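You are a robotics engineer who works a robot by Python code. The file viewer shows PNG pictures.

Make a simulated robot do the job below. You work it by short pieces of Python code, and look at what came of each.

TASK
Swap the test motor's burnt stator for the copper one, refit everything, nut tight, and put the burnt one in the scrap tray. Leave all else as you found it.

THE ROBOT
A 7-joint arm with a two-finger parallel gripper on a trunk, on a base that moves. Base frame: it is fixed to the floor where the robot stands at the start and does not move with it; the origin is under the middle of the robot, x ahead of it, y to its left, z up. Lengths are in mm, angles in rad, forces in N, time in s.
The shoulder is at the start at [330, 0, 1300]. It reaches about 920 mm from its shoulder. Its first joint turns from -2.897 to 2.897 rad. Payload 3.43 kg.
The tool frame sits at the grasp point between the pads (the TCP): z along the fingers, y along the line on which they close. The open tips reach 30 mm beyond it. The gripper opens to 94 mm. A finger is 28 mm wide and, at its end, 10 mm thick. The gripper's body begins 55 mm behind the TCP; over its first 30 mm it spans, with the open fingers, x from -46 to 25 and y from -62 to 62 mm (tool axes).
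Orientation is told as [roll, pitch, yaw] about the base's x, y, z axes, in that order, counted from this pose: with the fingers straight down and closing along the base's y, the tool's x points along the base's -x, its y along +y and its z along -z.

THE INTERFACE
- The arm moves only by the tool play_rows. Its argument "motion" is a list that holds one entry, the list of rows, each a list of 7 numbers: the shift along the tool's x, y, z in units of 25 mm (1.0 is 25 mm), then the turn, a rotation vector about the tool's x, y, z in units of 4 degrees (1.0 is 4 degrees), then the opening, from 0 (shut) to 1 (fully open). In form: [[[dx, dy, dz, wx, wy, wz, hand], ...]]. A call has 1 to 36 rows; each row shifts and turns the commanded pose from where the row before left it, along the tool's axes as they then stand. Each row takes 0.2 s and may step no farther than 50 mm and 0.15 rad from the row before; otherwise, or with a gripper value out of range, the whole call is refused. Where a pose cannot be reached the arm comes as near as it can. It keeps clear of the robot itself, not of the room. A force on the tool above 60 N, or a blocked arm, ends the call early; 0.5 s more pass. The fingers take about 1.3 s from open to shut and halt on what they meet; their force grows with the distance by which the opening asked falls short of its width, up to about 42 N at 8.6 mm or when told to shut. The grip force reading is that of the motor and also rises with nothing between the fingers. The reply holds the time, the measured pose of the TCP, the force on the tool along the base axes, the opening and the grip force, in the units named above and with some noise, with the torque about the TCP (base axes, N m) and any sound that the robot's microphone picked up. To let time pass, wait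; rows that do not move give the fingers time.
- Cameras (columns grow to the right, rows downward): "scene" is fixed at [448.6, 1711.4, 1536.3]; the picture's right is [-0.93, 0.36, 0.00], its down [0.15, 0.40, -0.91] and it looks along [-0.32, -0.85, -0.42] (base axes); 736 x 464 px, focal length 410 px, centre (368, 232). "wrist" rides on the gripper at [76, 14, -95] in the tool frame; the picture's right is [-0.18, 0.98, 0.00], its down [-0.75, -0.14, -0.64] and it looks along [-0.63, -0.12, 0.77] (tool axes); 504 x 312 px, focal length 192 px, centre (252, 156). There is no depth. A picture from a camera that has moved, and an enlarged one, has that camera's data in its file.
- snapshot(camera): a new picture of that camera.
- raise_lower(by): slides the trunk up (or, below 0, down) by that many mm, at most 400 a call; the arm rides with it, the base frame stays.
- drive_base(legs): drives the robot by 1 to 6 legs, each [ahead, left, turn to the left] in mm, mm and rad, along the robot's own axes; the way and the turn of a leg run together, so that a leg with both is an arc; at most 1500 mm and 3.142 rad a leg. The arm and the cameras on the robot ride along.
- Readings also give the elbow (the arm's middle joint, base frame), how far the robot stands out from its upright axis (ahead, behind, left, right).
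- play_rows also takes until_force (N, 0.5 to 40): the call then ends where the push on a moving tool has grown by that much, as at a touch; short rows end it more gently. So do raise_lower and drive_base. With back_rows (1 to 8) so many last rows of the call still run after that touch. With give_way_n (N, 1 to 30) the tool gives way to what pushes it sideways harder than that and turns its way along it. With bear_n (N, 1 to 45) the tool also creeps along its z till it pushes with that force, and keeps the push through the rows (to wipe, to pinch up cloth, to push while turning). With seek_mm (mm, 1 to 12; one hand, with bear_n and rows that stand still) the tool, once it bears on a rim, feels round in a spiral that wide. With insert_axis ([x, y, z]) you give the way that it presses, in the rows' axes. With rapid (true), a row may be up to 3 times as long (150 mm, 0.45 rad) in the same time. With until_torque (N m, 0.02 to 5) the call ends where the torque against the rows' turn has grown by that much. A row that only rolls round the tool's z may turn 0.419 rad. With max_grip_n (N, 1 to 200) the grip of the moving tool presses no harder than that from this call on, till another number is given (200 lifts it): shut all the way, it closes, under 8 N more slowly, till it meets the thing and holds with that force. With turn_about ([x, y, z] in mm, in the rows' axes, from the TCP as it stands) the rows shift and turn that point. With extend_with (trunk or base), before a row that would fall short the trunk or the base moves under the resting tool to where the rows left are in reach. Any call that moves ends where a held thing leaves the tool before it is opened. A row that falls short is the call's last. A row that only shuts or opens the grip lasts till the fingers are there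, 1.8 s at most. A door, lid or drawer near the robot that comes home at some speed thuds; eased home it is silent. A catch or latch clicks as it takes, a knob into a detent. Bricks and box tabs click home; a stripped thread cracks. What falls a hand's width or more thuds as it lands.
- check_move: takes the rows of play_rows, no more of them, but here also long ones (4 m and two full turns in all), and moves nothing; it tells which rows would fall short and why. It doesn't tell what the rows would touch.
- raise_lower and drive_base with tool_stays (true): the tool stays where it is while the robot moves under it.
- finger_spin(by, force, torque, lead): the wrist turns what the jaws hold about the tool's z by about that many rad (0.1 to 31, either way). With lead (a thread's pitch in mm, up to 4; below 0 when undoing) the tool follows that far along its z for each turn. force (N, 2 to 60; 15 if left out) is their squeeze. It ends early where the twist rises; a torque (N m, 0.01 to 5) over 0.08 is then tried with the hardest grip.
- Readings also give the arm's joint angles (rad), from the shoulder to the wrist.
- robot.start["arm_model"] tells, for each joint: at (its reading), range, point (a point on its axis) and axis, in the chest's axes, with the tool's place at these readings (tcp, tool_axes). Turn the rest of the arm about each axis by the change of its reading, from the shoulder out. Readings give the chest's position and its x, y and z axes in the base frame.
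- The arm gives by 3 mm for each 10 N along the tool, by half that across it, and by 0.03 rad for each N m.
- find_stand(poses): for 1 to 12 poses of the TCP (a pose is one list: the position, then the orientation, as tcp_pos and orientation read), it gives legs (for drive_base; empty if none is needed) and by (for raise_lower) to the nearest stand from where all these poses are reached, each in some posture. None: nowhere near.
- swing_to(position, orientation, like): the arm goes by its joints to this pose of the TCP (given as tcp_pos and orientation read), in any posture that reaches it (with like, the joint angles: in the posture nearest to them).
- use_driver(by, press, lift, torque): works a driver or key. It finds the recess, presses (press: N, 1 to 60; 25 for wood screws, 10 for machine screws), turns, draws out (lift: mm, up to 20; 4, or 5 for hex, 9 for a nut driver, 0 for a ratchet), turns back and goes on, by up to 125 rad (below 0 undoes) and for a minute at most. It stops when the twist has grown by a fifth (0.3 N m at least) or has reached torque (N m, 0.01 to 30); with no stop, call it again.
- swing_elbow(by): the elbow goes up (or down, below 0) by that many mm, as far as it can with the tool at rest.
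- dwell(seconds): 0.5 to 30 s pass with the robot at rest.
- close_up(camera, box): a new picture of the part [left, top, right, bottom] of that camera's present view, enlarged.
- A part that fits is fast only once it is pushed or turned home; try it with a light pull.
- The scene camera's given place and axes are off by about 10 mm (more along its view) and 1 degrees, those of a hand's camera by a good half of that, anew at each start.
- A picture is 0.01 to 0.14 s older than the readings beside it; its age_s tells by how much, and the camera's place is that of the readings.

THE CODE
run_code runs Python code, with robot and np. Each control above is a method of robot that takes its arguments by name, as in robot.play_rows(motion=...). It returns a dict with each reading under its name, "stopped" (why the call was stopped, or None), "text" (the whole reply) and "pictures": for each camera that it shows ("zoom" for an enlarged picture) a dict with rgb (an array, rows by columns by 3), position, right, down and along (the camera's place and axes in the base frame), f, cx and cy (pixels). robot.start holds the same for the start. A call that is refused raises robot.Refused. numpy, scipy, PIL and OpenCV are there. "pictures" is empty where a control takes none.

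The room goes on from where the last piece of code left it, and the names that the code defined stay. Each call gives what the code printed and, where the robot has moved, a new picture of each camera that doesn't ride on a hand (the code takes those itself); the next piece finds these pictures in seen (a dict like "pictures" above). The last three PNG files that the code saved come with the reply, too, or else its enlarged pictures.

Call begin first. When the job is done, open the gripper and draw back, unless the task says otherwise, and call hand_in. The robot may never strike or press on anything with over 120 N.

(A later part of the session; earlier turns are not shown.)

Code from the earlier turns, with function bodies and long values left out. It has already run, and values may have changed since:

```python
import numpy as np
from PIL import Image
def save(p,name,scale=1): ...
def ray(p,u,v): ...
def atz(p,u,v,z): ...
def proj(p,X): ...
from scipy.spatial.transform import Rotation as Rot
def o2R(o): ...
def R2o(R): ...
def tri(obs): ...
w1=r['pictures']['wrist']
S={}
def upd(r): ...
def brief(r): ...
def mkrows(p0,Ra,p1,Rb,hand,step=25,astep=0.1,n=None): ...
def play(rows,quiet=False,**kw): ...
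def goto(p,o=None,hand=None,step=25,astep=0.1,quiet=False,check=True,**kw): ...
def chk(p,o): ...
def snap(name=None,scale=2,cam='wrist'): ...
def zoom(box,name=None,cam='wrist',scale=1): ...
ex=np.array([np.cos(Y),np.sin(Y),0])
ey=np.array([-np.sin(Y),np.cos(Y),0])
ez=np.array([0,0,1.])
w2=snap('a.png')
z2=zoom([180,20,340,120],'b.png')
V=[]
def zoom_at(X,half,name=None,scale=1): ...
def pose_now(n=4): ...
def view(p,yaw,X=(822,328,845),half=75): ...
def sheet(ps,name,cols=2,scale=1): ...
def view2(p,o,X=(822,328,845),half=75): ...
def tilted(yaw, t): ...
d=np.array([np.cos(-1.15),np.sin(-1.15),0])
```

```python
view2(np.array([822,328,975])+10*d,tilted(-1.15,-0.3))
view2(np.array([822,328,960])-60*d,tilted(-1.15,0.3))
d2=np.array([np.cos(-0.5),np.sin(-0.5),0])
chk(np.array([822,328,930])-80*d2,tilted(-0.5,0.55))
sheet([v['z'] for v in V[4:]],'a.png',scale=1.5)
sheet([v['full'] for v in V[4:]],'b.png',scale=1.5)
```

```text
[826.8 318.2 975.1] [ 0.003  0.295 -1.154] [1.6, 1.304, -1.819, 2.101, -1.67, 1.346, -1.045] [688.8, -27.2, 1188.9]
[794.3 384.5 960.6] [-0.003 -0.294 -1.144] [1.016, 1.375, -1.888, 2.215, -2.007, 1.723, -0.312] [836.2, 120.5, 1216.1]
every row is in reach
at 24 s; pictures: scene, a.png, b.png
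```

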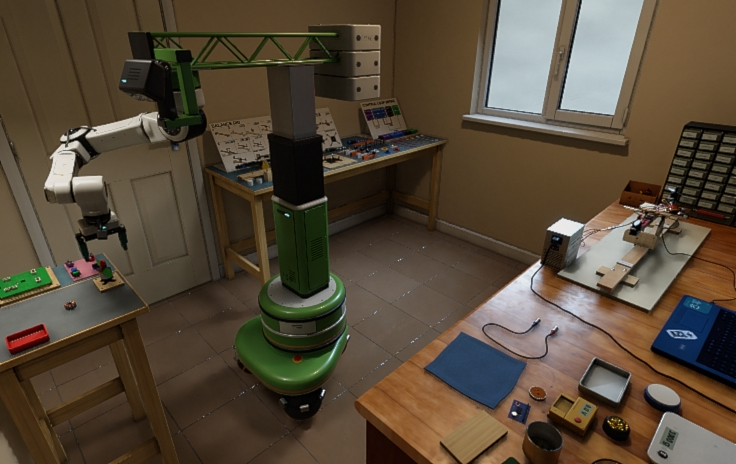

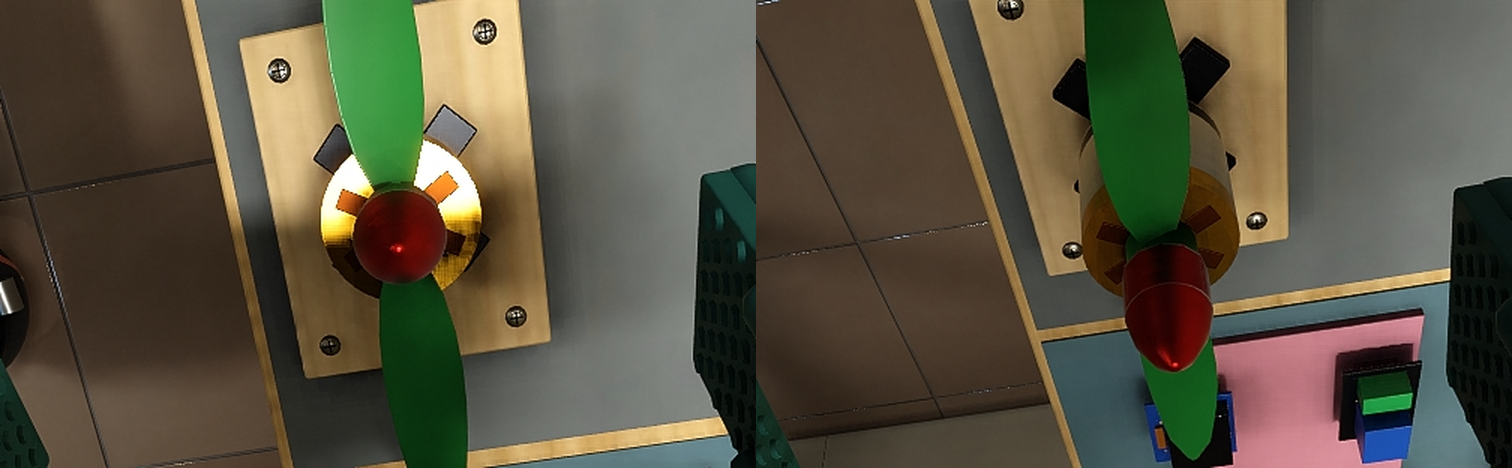

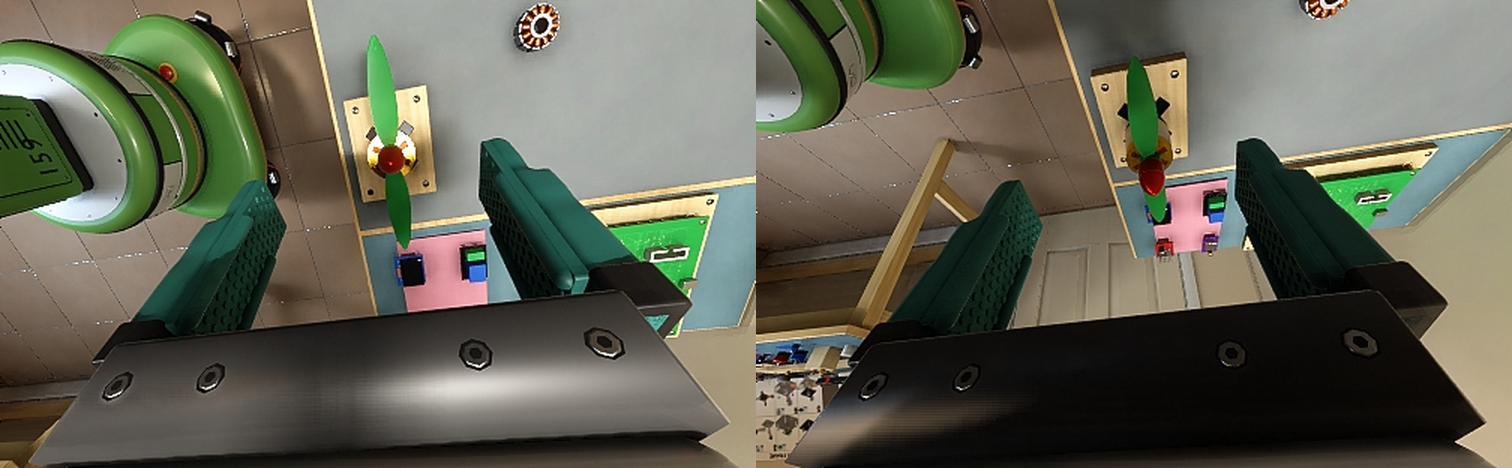

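```python
from scipy.optimize import least_squares
# nominal camera in tool frame
def camT(v):
    p=v['full']; R=v['R']
    return R.T@(np.array(p['position'])-v['p']), R.T@np.array([p['right'],p['down'],p['along']]).T
for v in V: 
    a,b=camT(v); print(a.round(2),b[:,2].round(4))
C0=np.mean([camT(v)[0] for v in V],0); RC0=Rot.from_matrix([camT(v)[1] for v in V]).mean().as_matrix()
obs=[] # (name, pic, u, v)
def add(i,key,off,**pts):
    for n,(u,v) in pts.items(): obs.append((n,V[i][key],(u-off[0])/1.5,(v-off[1])/1.5))
add(0,'z',(0,0),A=(218.5,116),B=(511.5,59.5),PR=(54,328),PL=(737,215))
add(1,'z',(756,0),A=(1014,267),C=(1312,79.5),D=(1188,333))
add(2,'z',(0,468),B=(222,555),D=(557,670),A=(393,778))
add(3,'z',(756,468),C=(966,488.5),D=(1277,474),PL=(769,688),PR=(1494,653))
add(4,'z',(0,0),B=(279,70),C=(484.5,31.5),A=(330,345.5),D=(516,316.5))
add(5,'z',(756,0),B=(1010,7),A=(1072,250),D=(1256.5,220.5),PR=(1195,460))
add(0,'full',(0,0),ST=(461,229),TL=(662,3),TR=(93,120),CH=(282,301))
add(1,'full',(756,0),ST=(1316,104),TR=(1040,283),PL=(1198,33))
add(2,'full',(0,468),CH=(690,613),PL=(314,504))
add(3,'full',(756,468),TL=(925,638),TR=(1409,616))
add(4,'full',(0,0),ST=(541,26),PL=(373,35),PR=(405,249))
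add(5,'full',(756,0),TR=(1134,258),PL=(1135,57))
obs+= [('A',z2,141,158),('B',z2,307,127.5),('ST',w1,338.5,65.5),('CH',w1,215,127.5),('ST',w2,303,146),('CH',w2,191,193),('TL',w2,423,8.5),('TR',w2,76.5,77)]
CAL=np.zeros(6)
def fix(p,cal=None):
    if cal is None: cal=CAL
    Rc=np.array([p['right'],p['down'],p['along']]).T
    Rt=Rc@RC0.T
    q=dict(p); q['position']=np.array(p['position'])+Rt@cal[:3]
    Rn=Rc@Rot.from_rotvec(cal[3:6]).as_matrix()
    q['right'],q['down'],q['along']=Rn.T
    return q
def BA(obs):
    names=sorted(set(o[0] for o in obs))
    X0=np.array([tri([o[1:] for o in obs if o[0]==n])[0] for n in names])
    def res(x):
        X=x[6:].reshape(-1,3); out=[]
        for n,p,u,v in obs:
            sig=1.0 if p['f']>300 else 0.7
            out+=list((proj(fix(p,x[:6]),X[names.index(n)])-[u,v])/sig)
        return np.r_[out,x[:3]/5,x[3:6]/0.01]
    s=least_squares(res,np.r_[np.zeros(6),X0.ravel()],loss='soft_l1',x_scale='jac')
    cov=np.linalg.inv(s.jac.T@s.jac)
    print('cal',s.x[:6].round(4),'sd',np.sqrt(np.diag(cov))[:6].round(4))
    rr=res(s.x)[:-6].reshape(-1,2)
    print([(o[0],r.round(1).tolist()) for o,r in zip(obs,rr)])
    P={n:s.x[6:].reshape(-1,3)[i] for i,n in enumerate(names)}
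    for n in P: print(n,P[n].round(1))
    return s.x[:6],P
CAL,P=BA(obs)
print((P['A']+P['B']+P['C']+P['D'])/4,(P['PL']+P['PR'])/2)
```

```text
[ 75.65  15.12 -95.34] [-0.6301 -0.1172  0.7677]
[ 75.5   14.95 -94.8 ] [-0.6314 -0.1196  0.7662]
[ 77.03  15.27 -93.48] [-0.6323 -0.1167  0.7658]
[ 77.17  15.06 -94.68] [-0.6327 -0.1169  0.7655]
[ 76.42  13.62 -93.48] [-0.6297 -0.1203  0.7674]
[ 75.36  15.33 -94.75] [-0.6313 -0.1201  0.7662]
cal [-1.49662e+01  1.74800e-01  1.12244e+01  2.09000e-02 -2.00000e-04
 -1.12000e-02] sd [1.535  0.8977 1.9751 0.0048 0.0052 0.0057]
[('A', [-1.8, 0.6]), ('B', [-1.7, 0.9]), ('PR', [-5.3, 0.4]), ('PL', [-6.6, 0.7]), ('A', [0.5, -1.5]), ('C', [0.6, -1.3]), ('D', [-0.1, -1.1]), ('B', [-2.1, 0.4]), ('D', [0.1, 0.4]), ('A', [-1.1, 0.5]), ('C', [1.4, 1.2]), ('D', [-0.0, 1.4]), ('PL', [0.9, 0.9]), ('PR', [-1.0, 0.6]), ('B', [-0.1, -2.1]), ('C', [2.3, 0.1]), ('A', [0.4, -1.0]), ('D', [1.3, 0.7]), ('B', [1.7, -0.2]), ('A', [2.1, 0.4]), ('D', [1.2, -0.6]), ('PR', [0.7, -1.3]), ('ST', [-0.6, 1.2]), ('TL', [-0.1, 0.0]), ('TR', [-0.6, 1.0]), ('CH', [-1.0, 1.2]), ('ST', [-0.3, -1.2]), ('TR', [-0.7, -0.8]), ('PL', [0.3, -2.2]), ('CH', [-0.1, -0.4]), ('PL', [-1.6, -0.7]), ('TL', [0.6, -0.1]), ('TR', [-0.6, -0.3]), ('ST', [-1.1, 0.1]), ('PL', [1.2, -0.8]), ('PR', [1.1, 0.4]), ('TR', [2.4, 0.2]), ('PL', [-0.2, -0.4]), ('A', [-0.2, -1.7]), ('B', [-0.4, -1.4]), ('ST', [0.0, 1.2]), ('CH', [0.9, 0.1]), ('ST', [0.3, 1.0]), ('CH', [-0.5, -0.9]), ('TL', [0.7, 0.2]), ('TR', [-0.1, -0.3])]
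A [819.6 289.1 813.3]
B [790.9 353.4 814.3]
C [838.3 373.5 810.8]
CH [1077.9  258.1  817.8]
D [866.7 308.7 811.1]
PL [799.3 398.3 861.2]
PR [859.5 262.6 859.9]
ST [909.9 440.8 814.2]
TL [698.9 505.7 794.5]
TR [889.3  76.3 791. ]
[828.88635539 331.15375202 812.38874611] [829.42707247 330.47979447 860.57730257]
at 24 s; pictures: none, as the robot has not moved
```

```python
def repose(p,v):
    q=dict(p); q['position']=v['p']+v['R']@C0; Rc=v['R']@RC0; q['right'],q['down'],q['along']=Rc.T; return q
obs2=[]
for n,p,u,v in obs:
    for vv in V:
        if p is vv['z'] or p is vv['full']: obs2.append((n,repose(p,vv),u,v))
print(C0); c2,P2=BA(obs2)
c3,P3=BA([o for o in obs if any(o[1] is vv['z'] or o[1] is vv['full'] for vv in V)])
zl=zoom([140,105,210,175],'a.png',scale=2); zr=zoom([300,80,380,160],'b.png',scale=2)
```

```text
[ 76.18952967  14.89276987 -94.4227308 ]
cal [-14.2106   2.5693  10.3238   0.0242  -0.0221   0.0186] sd [2.13   1.3197 4.1987 0.0063 0.0089 0.0106]
[('A', [-0.3, 0.1]), ('B', [-0.3, 0.3]), ('PR', [-1.4, 0.8]), ('PL', [-1.8, 1.4]), ('A', [-0.6, 0.6]), ('C', [1.1, -0.2]), ('D', [0.2, 0.9]), ('B', [-0.1, 0.3]), ('D', [0.6, -1.5]), ('A', [0.3, -0.8]), ('C', [2.2, 0.2]), ('D', [0.7, 2.6]), ('PL', [1.8, 1.5]), ('PR', [-0.2, 0.6]), ('B', [-2.8, -0.1]), ('C', [-0.3, -0.4]), ('A', [-2.4, -0.8]), ('D', [-1.9, -0.2]), ('B', [0.9, -0.5]), ('A', [0.8, -0.0]), ('D', [0.7, -0.6]), ('PR', [0.8, -2.4]), ('ST', [-0.0, 1.1]), ('TL', [0.6, 0.2]), ('TR', [-0.2, 0.3]), ('CH', [-1.0, 1.8]), ('ST', [0.4, -0.9]), ('TR', [-1.2, -0.5]), ('PL', [0.3, -1.2]), ('CH', [-0.5, -0.7]), ('PL', [-1.0, -1.6]), ('TL', [1.2, -0.3]), ('TR', [-0.3, -0.2]), ('ST', [-0.2, 0.9]), ('PL', [-0.9, -0.3]), ('PR', [-0.9, -0.5]), ('TR', [1.2, 0.1]), ('PL', [1.0, -1.5])]
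A [817.6 288.  807.7]
B [790.7 354.7 809.2]
C [840.1 374.5 805.6]
CH [1080.5  246.   812.8]
D [866.2 307.2 807.5]
PL [801.  400.8 858.3]
PR [857.1 260.4 856. ]
ST [919.6 442.3 803.1]
TL [703.  513.9 789.3]
TR [880.7  66.7 783. ]
cal [-1.30329e+01 -1.18800e-01  4.79800e+00  2.29000e-02  5.70000e-03
 -2.02000e-02] sd [1.8381 1.084  4.2237 0.0057 0.0067 0.0078]
[('A', [-2.2, 0.2]), ('B', [-3.0, 0.4]), ('PR', [-5.1, 0.4]), ('PL', [-6.5, 1.2]), ('A', [0.2, -1.0]), ('C', [0.4, -0.8]), ('D', [-0.0, -0.8]), ('B', [-0.8, 1.3]), ('D', [0.3, 0.7]), ('A', [-0.5, 1.0]), ('C', [2.1, 1.0]), ('D', [0.2, 1.6]), ('PL', [1.1, 0.7]), ('PR', [-0.8, 0.5]), ('B', [-0.6, -1.3]), ('C', [1.6, -0.2]), ('A', [-0.1, -0.9]), ('D', [0.7, 0.1]), ('B', [1.5, -0.7]), ('A', [2.0, -0.1]), ('D', [1.3, -0.7]), ('PR', [0.4, -1.2]), ('ST', [-0.9, 1.5]), ('TL', [0.3, 0.2]), ('TR', [-0.4, 0.4]), ('CH', [-0.7, 1.1]), ('ST', [0.3, -0.8]), ('TR', [-0.9, -0.8]), ('PL', [0.3, -1.9]), ('CH', [-0.4, -0.6]), ('PL', [-1.3, -0.6]), ('TL', [0.5, -0.2]), ('TR', [-0.3, -0.1]), ('ST', [-0.4, 0.2]), ('PL', [1.0, -1.3]), ('PR', [1.1, 0.2]), ('TR', [2.4, 0.0]), ('PL', [-0.6, -0.5])]
A [820.  287.5 811.9]
B [789.8 353.3 812.6]
C [838.4 374.9 809.5]
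CH [1085.9  259.   816.6]
D [868.2 308.5 810.1]
PL [798. 400. 862.]
PR [861.3 261.2 860.6]
ST [913.1 445.9 810.8]
TL [693.3 509.7 793. ]
TR [894.1  68.7 788.5]
at 24 s; pictures: a.png, b.png
```

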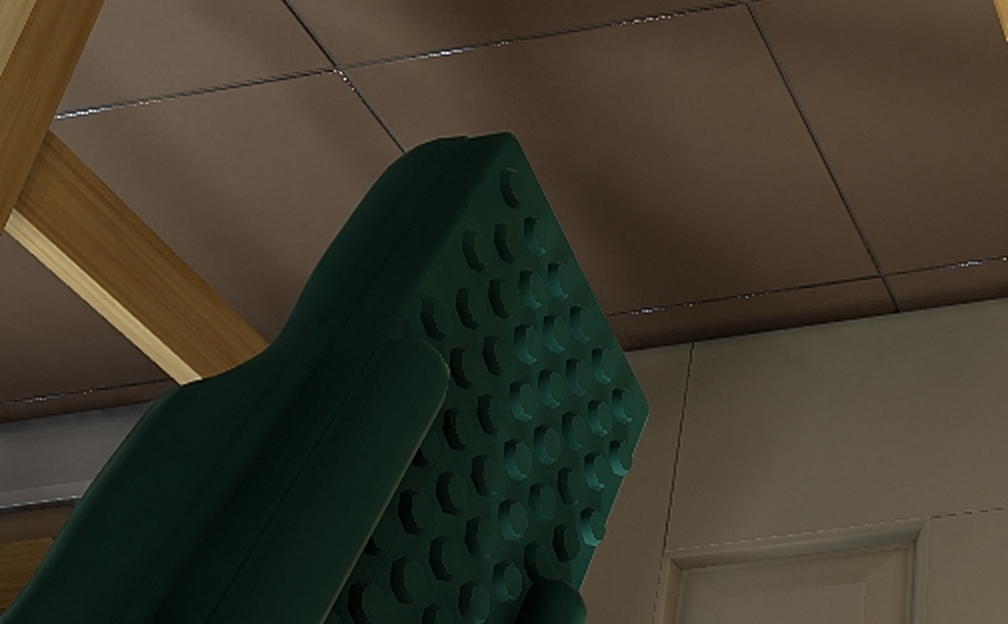

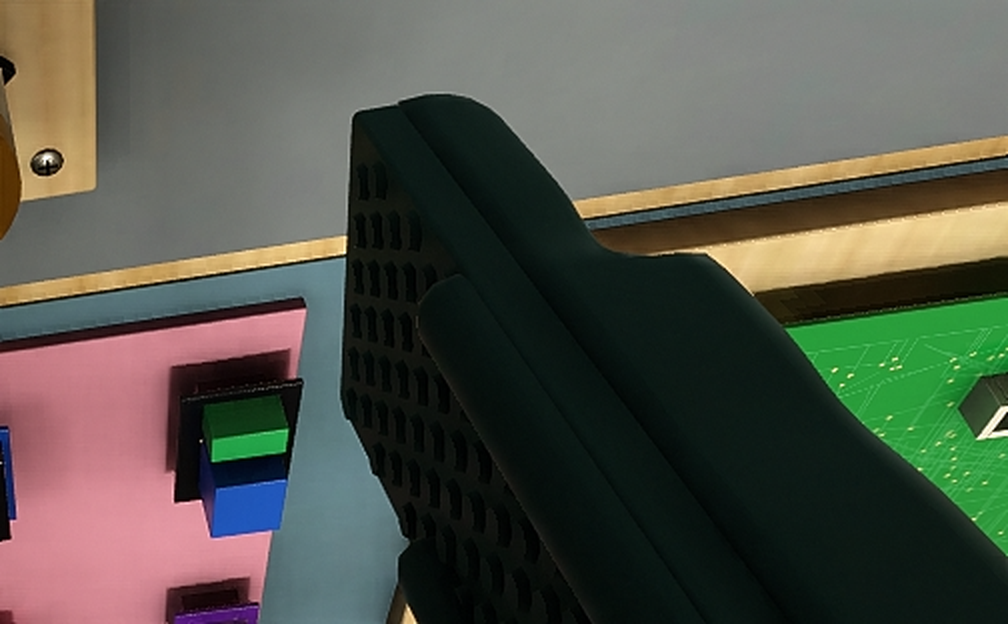

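```python
def intool(p):
    q=dict(p); q['position']=C0.copy(); q['right'],q['down'],q['along']=RC0.T; return q
fobs=[(intool(zl),513/2,131/2,(1,-1)),(intool(zl),651/2,405/2,(-1,-1)),(intool(zr),353/2,112/2,(1,1)),(intool(zr),341/2,408/2,(-1,1))]
def projd(p,X,fs,k1):
    q=np.array(X,float)-p['position']; z=q@p['along']; a=np.array([q@p['right'],q@p['down']])/z
    a=a*(1+fs)*(1+k1*(a@a)); return np.array([p['cx'],p['cy']])+p['f']*a
def BA2(obs,mode,free=False):
    names=sorted(set(o[0] for o in obs))
    def key(p): return tuple(np.round(p['position'],0))
    keys=sorted(set(key(o[1]) for o in obs))
    X0=np.array([tri([o[1:] for o in obs if o[0]==n])[0] for n in names]); nX=X0.size
    def res(x):
        X=x[11:11+nX].reshape(-1,3); E=x[11+nX:].reshape(-1,6); out=[]
        for n,p,u,v in obs:
            sig=0.8 if p['f']>300 else 0.6
            out+=list((projd(fix(p,x[:6]+E[keys.index(key(p))]),X[names.index(n)],x[9],x[10])-[u,v])/sig)
        for p,u,v,(a,b) in fobs:
            out+=list((projd(fix(p,x[:6]),[a*(14+x[6]),b*(47+x[7]),30+x[8]],x[9],x[10])-[u,v])/2)
        return np.r_[out,x[:3]/8,x[3:6]/0.012,x[6]/2,x[7]/0.7,x[8]/0.7,x[9:11]/(0.1 if free else 1e-5),(E/[.7,.7,.7,.002,.002,.002]).ravel()]
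    s=least_squares(res,np.r_[np.zeros(11),X0.ravel(),np.zeros(6*len(keys))],loss='soft_l1',x_scale='jac')
    cov=np.linalg.inv(s.jac.T@s.jac)
    print(mode,'cost',s.cost,'cal',s.x[:11].round(4),'\nsd',np.sqrt(np.diag(cov))[:11].round(4))
    print(res(s.x)[2*len(obs):2*len(obs)+8].round(1))
    print(s.x[11+nX:].reshape(-1,6).round(3))
    P={n:s.x[11:11+nX].reshape(-1,3)[i] for i,n in enumerate(names)}
    print({n:P[n].round(1).tolist() for n in P})
    return s.x[:6],P
np.set_printoptions(suppress=True,linewidth=160)
ca,Pa=BA2(obs,'pic'); cb,Pb=BA2(obs2,'tcp'); cc,Pc=BA2(obs,'pic free',True)
```

```text
pic cost 20.93701235618868 cal [-11.106   -0.4694  11.0805   0.01    -0.001   -0.003   -0.6042  -0.3661   0.0266   0.      -0.    ] 
sd [1.1435 0.5382 1.5833 0.0038 0.0034 0.0032 0.3193 0.6208 0.6783 0.     0.    ]
[-0.1 -0.4 -0.3  1.2 -0.2  0.2 -0.2 -1.2]
[[ 0.568  0.292 -0.079  0.001 -0.     0.001]
 [-0.021 -0.181 -0.587 -0.    -0.    -0.001]
 [ 0.497  0.542 -0.045  0.001  0.     0.   ]
 [-0.209  0.383  0.801  0.     0.001  0.   ]
 [ 0.001  0.68  -0.036 -0.     0.     0.   ]
 [-0.18  -0.145 -0.252 -0.001  0.    -0.   ]
 [-0.324 -0.131  0.003 -0.001 -0.     0.   ]
 [-1.748  0.01   0.474 -0.001 -0.    -0.   ]]
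{'A': [819.0, 288.3, 811.6], 'B': [790.6, 353.6, 812.2], 'C': [837.8, 374.0, 810.5], 'CH': [1079.5, 255.5, 818.2], 'D': [866.0, 308.8, 811.4], 'PL': [798.9, 399.5, 860.4], 'PR': [858.6, 262.2, 859.8], 'ST': [911.8, 441.8, 812.5], 'TL': [699.1, 506.4, 794.7], 'TR': [886.2, 75.9, 792.6]}
tcp cost 16.04901567183716 cal [-10.6917  -0.3434   9.0067   0.0153  -0.0011  -0.0033  -0.3941   0.308    0.0052   0.      -0.    ] 
sd [1.2519 0.5512 2.0101 0.0042 0.0035 0.0033 0.342  0.7457 0.6844 0.     0.    ]
[ 0.  -0.4 -0.3  1.5 -0.3  0.3 -0.2 -0.9]
[[ 0.023  0.142 -0.991 -0.    -0.     0.   ]
 [ 0.134  0.301 -0.491 -0.     0.     0.   ]
 [ 0.026  0.435  0.52   0.001  0.001  0.001]
 [ 0.119 -0.471  0.287  0.    -0.002 -0.   ]
 [ 0.171  0.408  0.176  0.001  0.001 -0.001]
 [-0.988  0.532  0.176 -0.001  0.001  0.   ]]
{'A': [818.9, 287.3, 807.2], 'B': [789.9, 354.1, 808.4], 'C': [838.2, 375.1, 806.5], 'CH': [1086.9, 252.7, 812.2], 'D': [867.1, 308.2, 807.1], 'PL': [798.4, 400.9, 858.1], 'PR': [859.4, 260.6, 856.8], 'ST': [915.6, 445.3, 806.0], 'TL': [697.0, 510.0, 791.4], 'TR': [888.4, 68.0, 785.8]}
pic free cost 19.72678976648114 cal [-9.4171 -0.1513  8.6848  0.0104 -0.0009 -0.003  -0.4305  0.0253  0.0522  0.014   0.0002] 
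sd [1.6034 0.5752 2.4766 0.0042 0.0035 0.0032 0.3364 0.6458 0.6813 0.0098 0.0079]
[-0.1 -0.5 -0.4  1.4 -0.4  0.4 -0.1 -1. ]
[[ 0.712  0.259 -0.14   0.001 -0.     0.001]
 [ 0.027 -0.19  -0.567 -0.    -0.    -0.001]
 [ 0.482  0.601 -0.06   0.001  0.     0.   ]
 [-0.243  0.441  0.835  0.     0.002  0.   ]
 [ 0.041  0.802 -0.017  0.     0.001  0.   ]
 [-0.165 -0.043 -0.167 -0.     0.001 -0.001]
 [-0.192 -0.063  0.056 -0.    -0.     0.   ]
 [-1.519  0.031  0.363 -0.001 -0.     0.   ]]
{'A': [819.2, 288.4, 812.0], 'B': [790.8, 353.5, 812.3], 'C': [837.9, 374.0, 810.8], 'CH': [1078.6, 256.1, 818.5], 'D': [866.0, 308.8, 811.9], 'PL': [798.9, 399.8, 860.3], 'PR': [858.7, 262.2, 859.9], 'ST': [912.4, 441.9, 811.8], 'TL': [699.2, 506.0, 795.1], 'TR': [885.9, 77.4, 793.6]}
at 24 s; pictures: none, as the robot has not moved
```

```python
CAL=np.array([-11.0,-0.45,10.6,0.011,-0.001,-0.003])
M=np.array([828.4,331.0,0])
for yaw in (0.2,-0.1,-0.4):
    dd=np.array([np.cos(yaw),np.sin(yaw),0])
    chk(M+[0,0,890]-100*dd,tilted(yaw,0.65))
print(S['r']['joint angles'])
```

```text
would fall short: row 8, 9, 10 (row 8: joint 3, 4 at its end (1 is at the shoulder); short by 6.0 mm and 0.07 rad; another posture of the arm reaches the last pose; with extend_with the robot looks for a place from which the rows are in reach)
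every row is in reach
every row is in reach
[1.016, 1.375, -1.888, 2.215, -2.007, 1.723, -0.312]
at 24 s; pictures: scene
```

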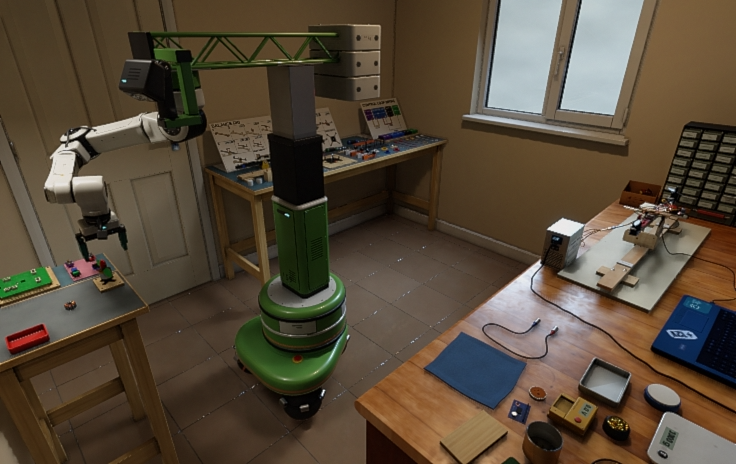

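```python
yaw=-0.2; dd=np.array([np.cos(yaw),np.sin(yaw),0])
goto(M+[0,0,950]-100*dd,tilted(yaw,0.5),quiet=True)
z=view2(M+[0,0,890]-100*dd,tilted(yaw,0.65),X=M+[0,0,848],half=80)
save(z,'a.png',2); save(V[-1]['full'],'b.png',2)
zs=zoom_at(M+[0,0,865],42,'c.png',2)
```

```text
[731.  351.1 890.8] [-0.009 -0.653 -0.201] [0.506, 1.407, -2.559, 2.426, -2.669, 1.772, -0.26] [879.8, 280.5, 1226.7]
at 28 s; pictures: scene, a.png, b.png, c.png
```

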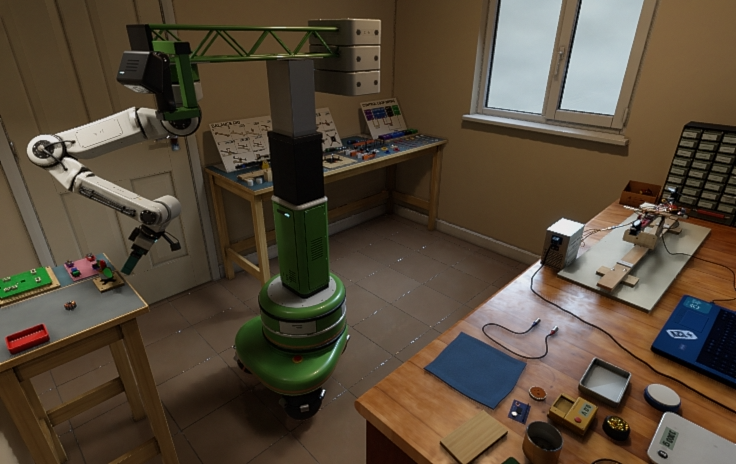

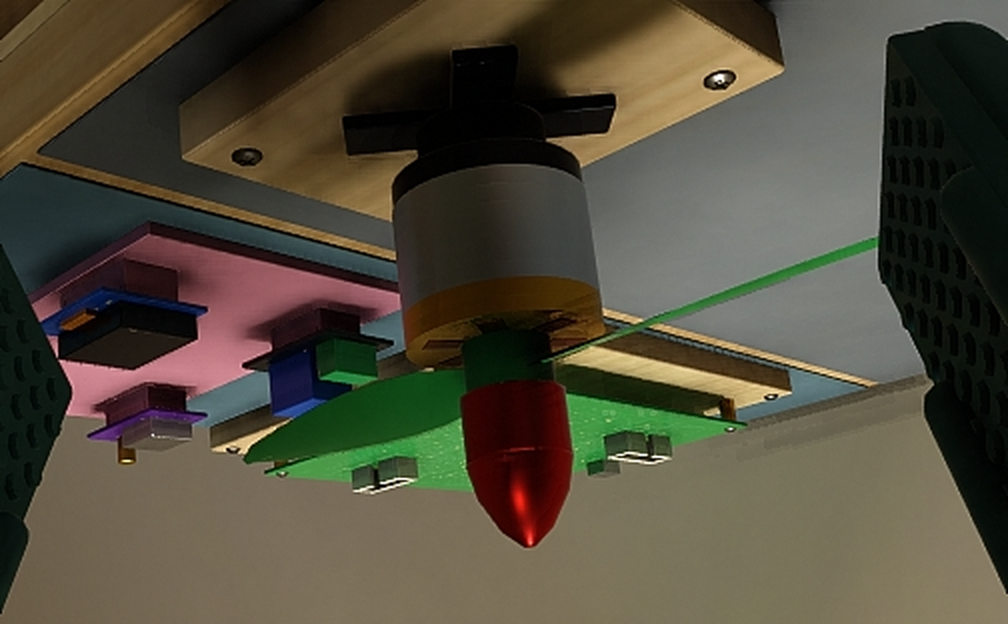

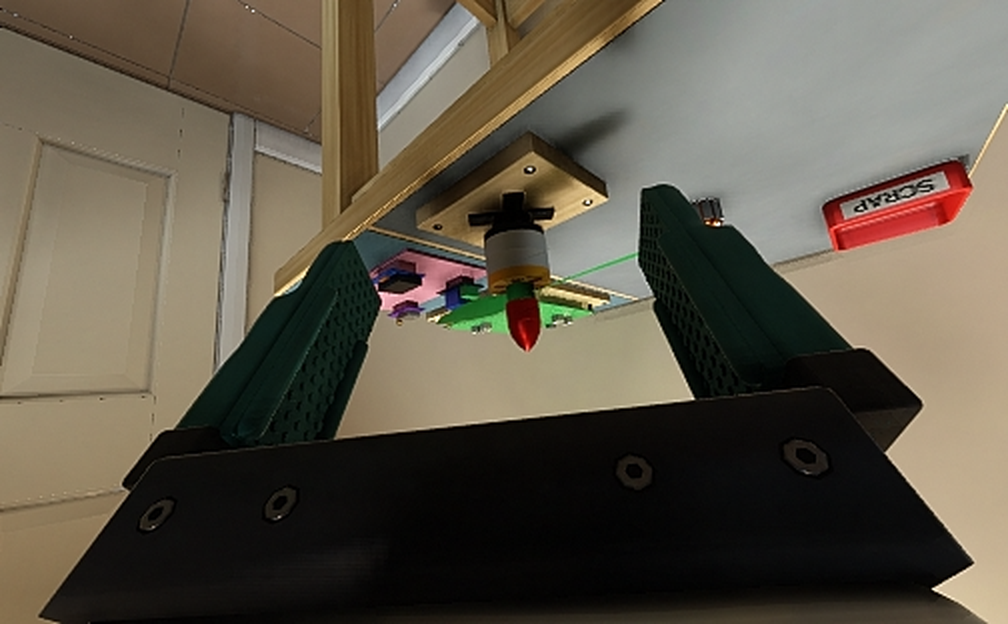

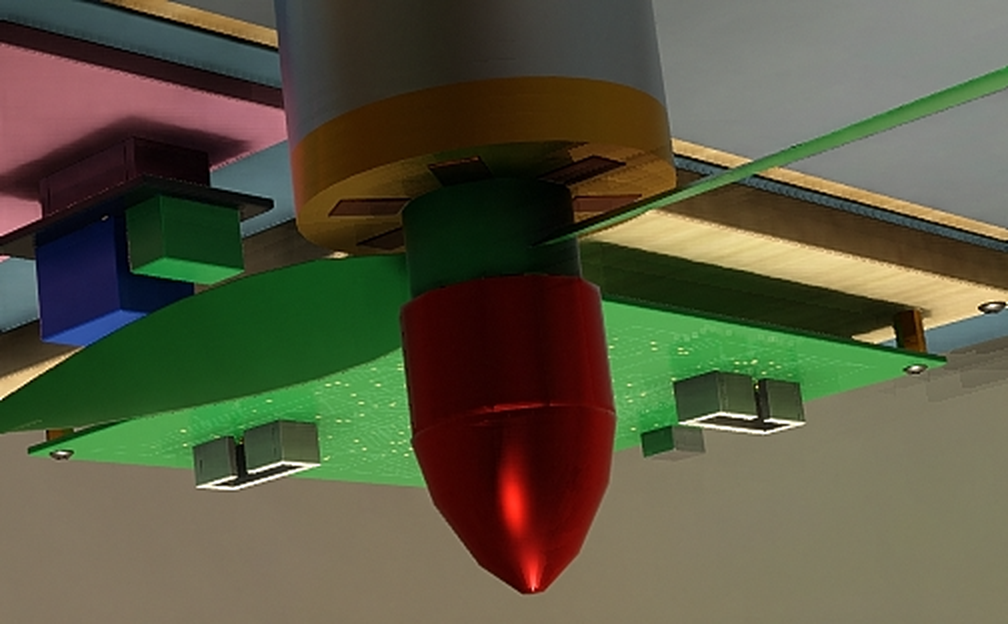

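```python
def sil(p,u,v,ax=None,s=2):
    ax=M if ax is None else ax
    o,dv=ray(fix(p),u/s,v/s); t=((ax-o)[:2]@dv[:2])/(dv[:2]@dv[:2]); X=o+t*dv
    n=np.array([-dv[1],dv[0]])/np.linalg.norm(dv[:2])
    return round(float((X-ax)[:2]@n),2),round(float(X[2]),1)
def front(p,u,v,rad,ax=None,s=2):
    ax=M if ax is None else ax
    o,dv=ray(fix(p),u/s,v/s); a=dv[:2]@dv[:2]; b=2*(o-ax)[:2]@dv[:2]; c=(o-ax)[:2]@(o-ax)[:2]-rad**2
    t=(-b-np.sqrt(b*b-4*a*c))/2/a; return round(float((o+t*dv)[2]),1)
print('nut',sil(zs,401,320),sil(zs,601,292),sil(zs,412,442),sil(zs,615,412),'tip',sil(zs,532,594))
print('hub',sil(zs,402,215),sil(zs,574,198))
print('bell',sil(zs,296,220),sil(zs,676,180),sil(z,392,200),sil(z,583,180))
print('nut bottom',front(zs,500,277,9),'nut shoulder',front(zs,510,406,9),'hub bottom',front(zs,490,178,8),'bell top',front(zs,485,142,17.5),'gold',front(zs,478,78,17.5))
print('bell bottom',front(z,485,165,17.5),'base',front(z,484,140,17.5),'cross',sil(z,418,130),sil(z,545,120))
print('block', atz(fix(z),181/2,160/2,810),atz(fix(z),181/2,103/2,797),atz(fix(z),181/2,103/2,799))
print(tri([(fix(z),246/2,157/2),(fix(V[0]['z']),218.5/1.5,116/1.5),(fix(V[4]['z']),330/1.5,345.5/1.5)]))
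Xc=atz(fix(V[4]['z']),305/1.5,377/1.5,810); print(Xc,sil(z,181,160,Xc),sil(z,181,103,Xc))
```

```text
nut (-8.62, 864.3) (9.58, 864.0) (-8.83, 875.6) (9.43, 875.1) tip (0.19, 890.3)
hub (-7.49, 854.5) (8.26, 854.9)
bell (-17.16, 854.1) (17.58, 854.7) (-16.88, 825.6) (17.44, 826.5)
nut bottom 863.8 nut shoulder 875.2 hub bottom 854.4 bell top 854.3 gold 848.6
bell bottom 828.9 base 824.4 cross (-10.92, 812.3) (12.19, 813.6)
block [816.2568263  276.26221136 810.        ] [818.3565684  275.67877077 797.        ] [815.28387623 277.52743878 799.        ]
(array([818.43575495, 288.45578723, 811.88476773]), [0.29, 0.19, 0.32])
[813.36746919 277.0748275  810.        ] (0.8, 811.5) (1.38, 799.8)
at 28 s; pictures: none, as the robot has not moved
```

```python
M=np.array([828.5,331.3,0])
goto(M+[0,0,960]-100*dd,tilted(yaw,0.45),quiet=True)
goto([830,400,980],[0,0,0.0],quiet=True)
ST=np.array([911.8,441.8,812])
d0=np.array([np.cos(0.42),np.sin(0.42),0])
za=view2(ST+[0,0,110]-15*d0,[0,0,0.42],X=ST,half=42); save(za,'a.png',2); save(V[-1]['full'],'b.png',2)
d1=np.array([np.cos(-1.15),np.sin(-1.15),0])
zb=view2(ST+[0,0,100]-45*d1,[0,0,-1.15],X=ST,half=42); save(zb,'c.png',2)
```

```text
[896.1 436.  921. ] [0.006 0.001 0.422] [0.792, 1.712, -2.267, 1.782, -1.559, 0.859, -2.201] [872.9, 182.3, 1338.8]
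[894.5 482.8 912. ] [ 0.    -0.009 -1.15 ] [0.668, 1.676, -2.257, 1.712, -1.559, 0.887, -0.555] [882.6, 229.9, 1329.8]
at 36 s; pictures: scene, a.png, b.png, c.png
```

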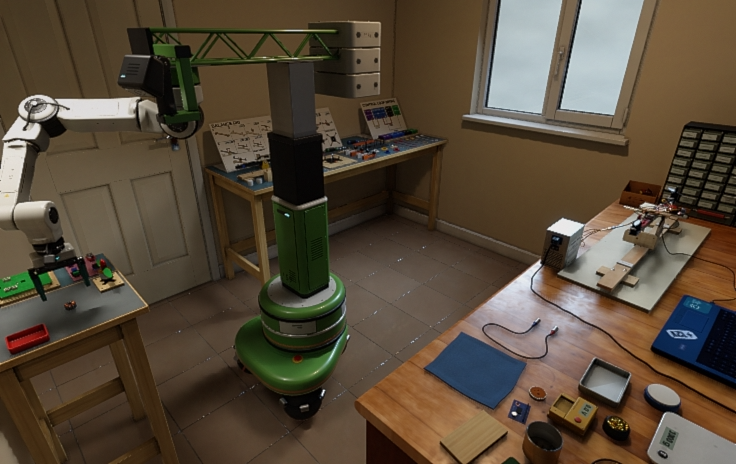

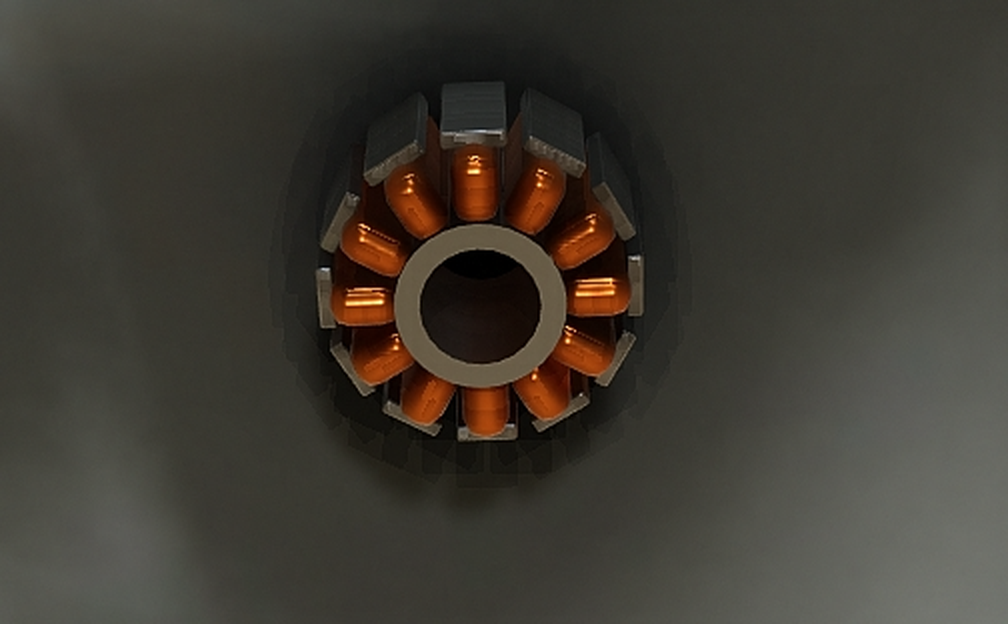

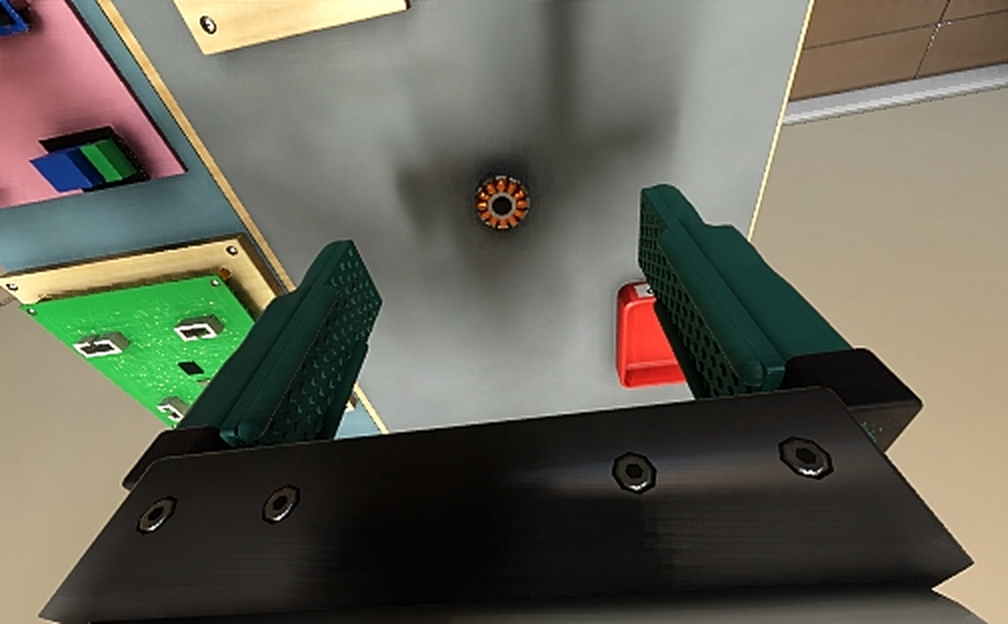

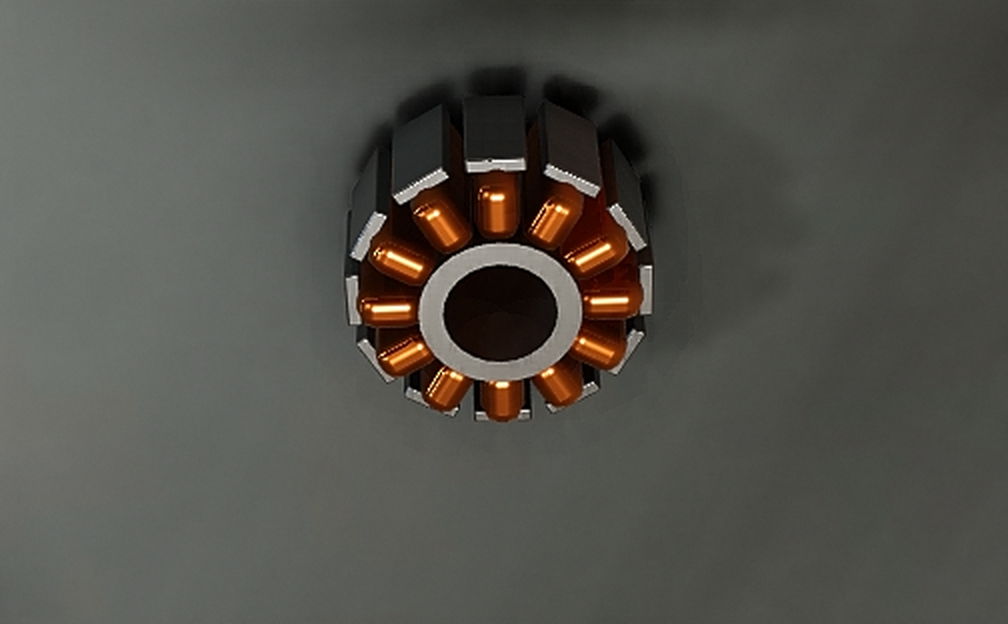

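```python
import cv2
Xs,e=tri([(fix(za),480.5/2,306/2),(fix(zb),500.5/2,312.5/2)]); print(Xs,e)
for p,pts in ((za,[(318,298),(643,286),(420,308),(540,303),(394,310),(566,302)]),(zb,[(347,301),(652,289),(444,315),(557,311)])):
    print([np.linalg.norm(atz(fix(p),u/2,v/2,Xs[2])-Xs).round(2) for u,v in pts])
print(front(zb,494,96,14,Xs),front(zb,494,160,14,Xs))
def ortho(p,c,z,half,res=1.0,grid=None,fixed=True,yaw=0.42,hy=None):
    q=fix(p) if fixed else p
    hy=hy or half
    a=np.array([np.cos(yaw),np.sin(yaw),0]);b=np.array([-np.sin(yaw),np.cos(yaw),0])
    n=int(2*half/res); m=int(2*hy/res); ii,jj=np.mgrid[0:n,0:m]
    X=np.array([c[0],c[1],z])+((half-ii*res)[...,None])*a+((hy-jj*res)[...,None])*b
    D=X-q['position']; zz=D@q['along']
    u=q['cx']+q['f']*(D@q['right'])/zz-0.5; v=q['cy']+q['f']*(D@q['down'])/zz-0.5
    im=cv2.remap(np.asarray(p['rgb']).astype(np.uint8),u.astype(np.float32),v.astype(np.float32),cv2.INTER_CUBIC)
    if grid:
        for k in np.arange(-(half//grid)*grid,half,grid):
            i=int((half-k)/res); cv2.line(im,(0,i),(m,i),(0,255,255) if k else (255,0,255),1); cv2.putText(im,str(int(k)),(2,i-2),0,0.4,(255,255,0))
        for k in np.arange(-(hy//grid)*grid,hy,grid):
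            j=int((hy-k)/res); cv2.line(im,(j,0),(j,n),(0,255,255) if k else (255,0,255),1); cv2.putText(im,str(int(k)),(j+2,12),0,0.4,(255,255,0))
    return im
a=ortho(w1,M,799,400,1.0,50,hy=300); b=ortho(w2,M,799,400,1.0,50,hy=300)
Image.fromarray(np.hstack([a,b])).save('a.png')
```

```text
[912.95936916 441.57910189 814.41808586] [0.84, 0.84]
[np.float64(14.55), np.float64(13.69), np.float64(5.79), np.float64(4.78), np.float64(8.06), np.float64(7.02)]
[np.float64(14.76), np.float64(13.36), np.float64(5.83), np.float64(4.54)]
798.1 810.4
at 36 s; pictures: a.png
```

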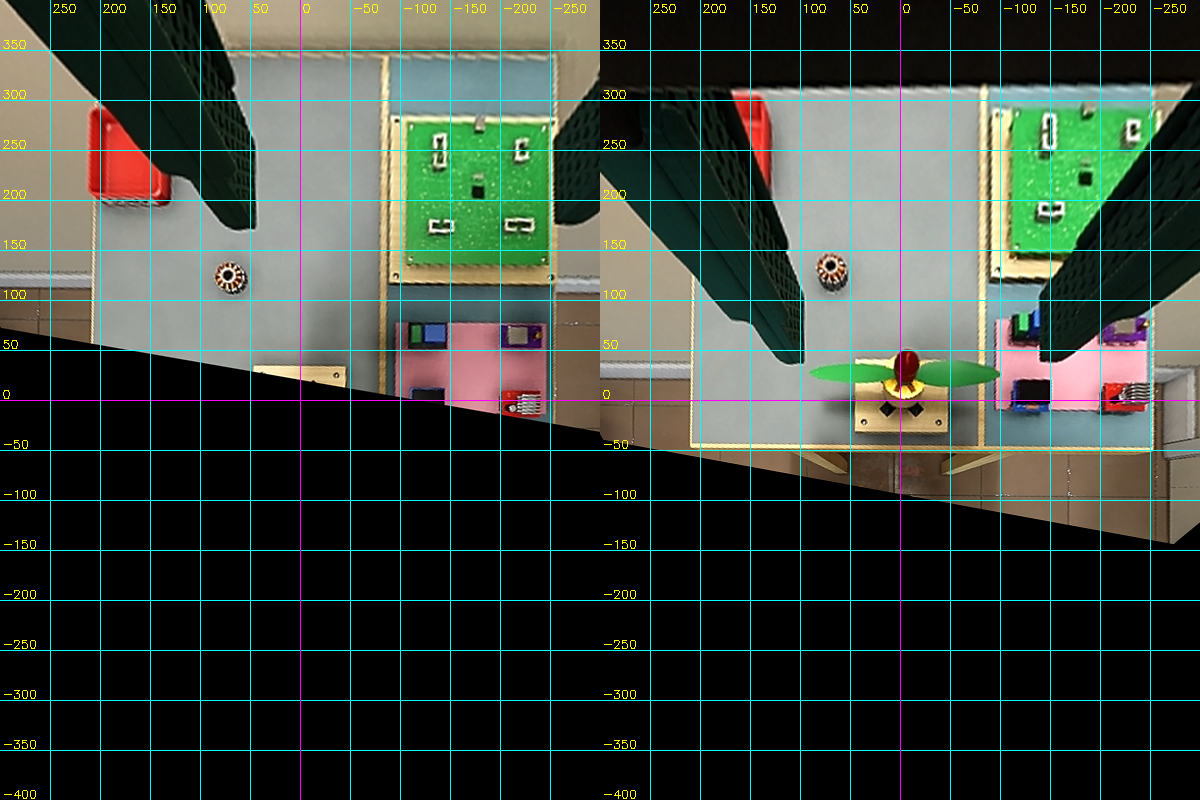

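```python
def T(a,b,z): return M+a*ex+b*ey+z*ez
def settle(p,o,tol=0.25,n=3,hand=None):
    Rb=(o if np.shape(o)==(3,3) else o2R(o))
    for i in range(n):
        pose_now(1)
        e=np.array(p)-S['p']; a=Rot.from_matrix(S['R'].T@Rb).magnitude()
        if np.linalg.norm(e)<tol and a<0.003: break
        goto(p,Rb,hand=hand,quiet=True)
    pose_now(1); print('at',S['p'],R2o(S['R']).round(3),'err',(S['p']-p).round(2),'F',S['r']['contact_force'])
def dz(dist,step=1.0,hand=None,**kw):  # world vertical move, dist<0 down
    n=int(np.ceil(abs(dist)/step))
    rows=mkrows(S['p'],S['R'],S['p']+dist*ez,S['R'],S['hand'] if hand is None else hand,n=n)
    return play(rows,**kw)
YN=-1.15
goto(T(20,140,900),[0,0,YN],hand=18/94,quiet=True)
settle(T(20,140,842),[0,0,YN])
r=dz(-18,0.6,until_force=2.5)
pose_now(1); brief(S['r'])
zt=zoom([200,60,360,160],'a.png',scale=2)
r=dz(30,10)
```

```text
at [790.6 468.8 841.6] [-0.001  0.002 -1.148] err [ 0.92  1.51 -0.4 ] F [-0.6, 0.4, 0.3]
t 47.1 p [789.1 468.9 829.2] o [-0.001  0.002 -1.148] F [-0.6 -1.1  1.4] T [-0.01 -0.01  0.01] w 18.2 gf 0.1 stop stopped in row 23: the force on the tool changed by as much as was asked; the commanded pose now lies on the row's line, as far along as the tool got
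   > joints allow a turn about the tool's z of: [4.189, -2.967]
   > stopped in row 23: the force on the tool changed by as much as was asked; the commanded pose now lies on the row's line, as far along as the tool got
t 47.6 p [789.1 468.9 829.2] o [-0.001  0.002 -1.148] F [-1.6 -0.6  1.2] T [-0.04 -0.03 -0.04] w 18.2 gf 0.0 stop None
   > mean force: [-0.73, -0.75, 1.49]
t 48.6 p [788.3 468.6 860.9] o [-0.001  0.002 -1.148] F [-0.3  0.3 -0.1] T [-0.02  0.   -0.01] w 18.2 gf 0.1 stop None
   > joints allow a turn about the tool's z of: [4.014, -2.967]
at 49 s; pictures: scene, a.png
```

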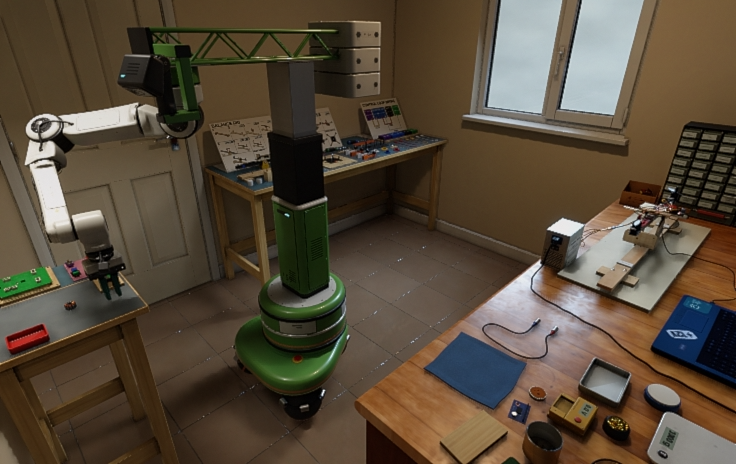

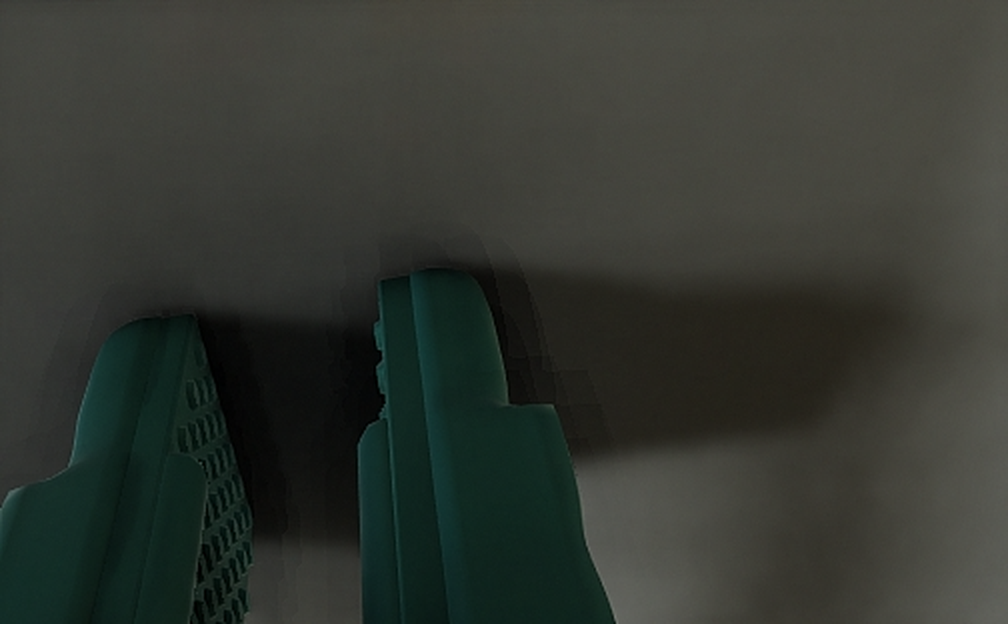

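```python
goto(T(20,140,945),[0,0,YN],hand=34/94,quiet=True)
goto(M+[0,0,935],[0,0,YN],quiet=True)
def campose(p):
    Rc=np.array([p['right'],p['down'],p['along']]).T; Rt=Rc@RC0.T
    return np.array(p['position'])-Rt@C0, Rt
def rel(v,n=1,hand=None,rot=None,**kw):
    Rb=S['R'] if rot is None else Rot.from_rotvec(rot).as_matrix()@S['R']
    rows=mkrows(S['p'],S['R'],S['p']+np.array(v,float),Rb,S['hand'] if hand is None else hand,n=n)
    return play(rows,**kw)
def nuttip(p):
    im=np.asarray(p['rgb']).astype(float); m=(im[...,0]>2.2*im[...,1]+5)&(im[...,0]>25)&(im[...,1]<1.8*im[...,2]+8)
    n,lab,st,ce=cv2.connectedComponentsWithStats(cv2.morphologyEx(m.astype(np.uint8),cv2.MORPH_CLOSE,np.ones((9,9),np.uint8))); k=1+np.argmax(st[1:,4]); return ce[k]
box=[224,120,308,172]
for v in ([0,0,0],[0.5,0,0],[0.5,0,0],[0.5,0,0],[-0.5,0,0],[-0.5,0,0],[-0.5,0,0],[0,0.5,0],[0,0.5,0],[0,-0.5,0],[0,-0.5,0]):
    rel(v,quiet=True); pose_now(1); p=zoom(box); print(v,S['p'],campose(p)[0].round(1),R2o(S['R']).round(3),nuttip(p).round(1))
save(p,'a.png',2); snap('b.png')
```

```text
[0, 0, 0] [827.4 330.6 936.8] [827.4 330.2 936.5] [ 0.006 -0.004 -1.157] [269.2 196. ]
[0.5, 0, 0] [827.4 332.4 936.7] [828.2 330.3 935.4] [ 0.003 -0.003 -1.156] [267.3 198. ]
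[0.5, 0, 0] [827.5 332.5 936.3] [828.3 330.3 935.1] [ 0.003 -0.003 -1.156] [264.9 197.2]
[0.5, 0, 0] [829.6 331.3 934.8] [828.8 331.8 936. ] [ 0.003 -0.003 -1.156] [256.  202.9]
[-0.5, 0, 0] [829.3 333.  935.3] [828.9 332.  934.5] [ 0.003 -0.003 -1.156] [260.1 205.7]
[-0.5, 0, 0] [829.3 333.  935.3] [828.9 332.  934.5] [ 0.003 -0.003 -1.156] [259.  207.2]
[-0.5, 0, 0] [828.  330.6 934.2] [827.4 331.2 934. ] [ 0.003 -0.003 -1.156] [152.    0.9]
[0, 0.5, 0] [828.3 331.1 934.4] [827.2 331.5 934.3] [ 0.003 -0.003 -1.156] [264.6 199.3]
[0, 0.5, 0] [827.5 333.1 935.2] [827.5 333.2 934.6] [ 0.003 -0.003 -1.156] [155.1   4.6]
[0, -0.5, 0] [829.  332.7 934.9] [829.5 332.9 933.9] [ 0.003 -0.003 -1.156] [147.5   1.6]
[0, -0.5, 0] [829.1 331.6 935.6] [827.9 332.3 935.5] [ 0.003 -0.003 -1.156] [261.7 205. ]
at 61 s; pictures: scene, a.png, b.png
```

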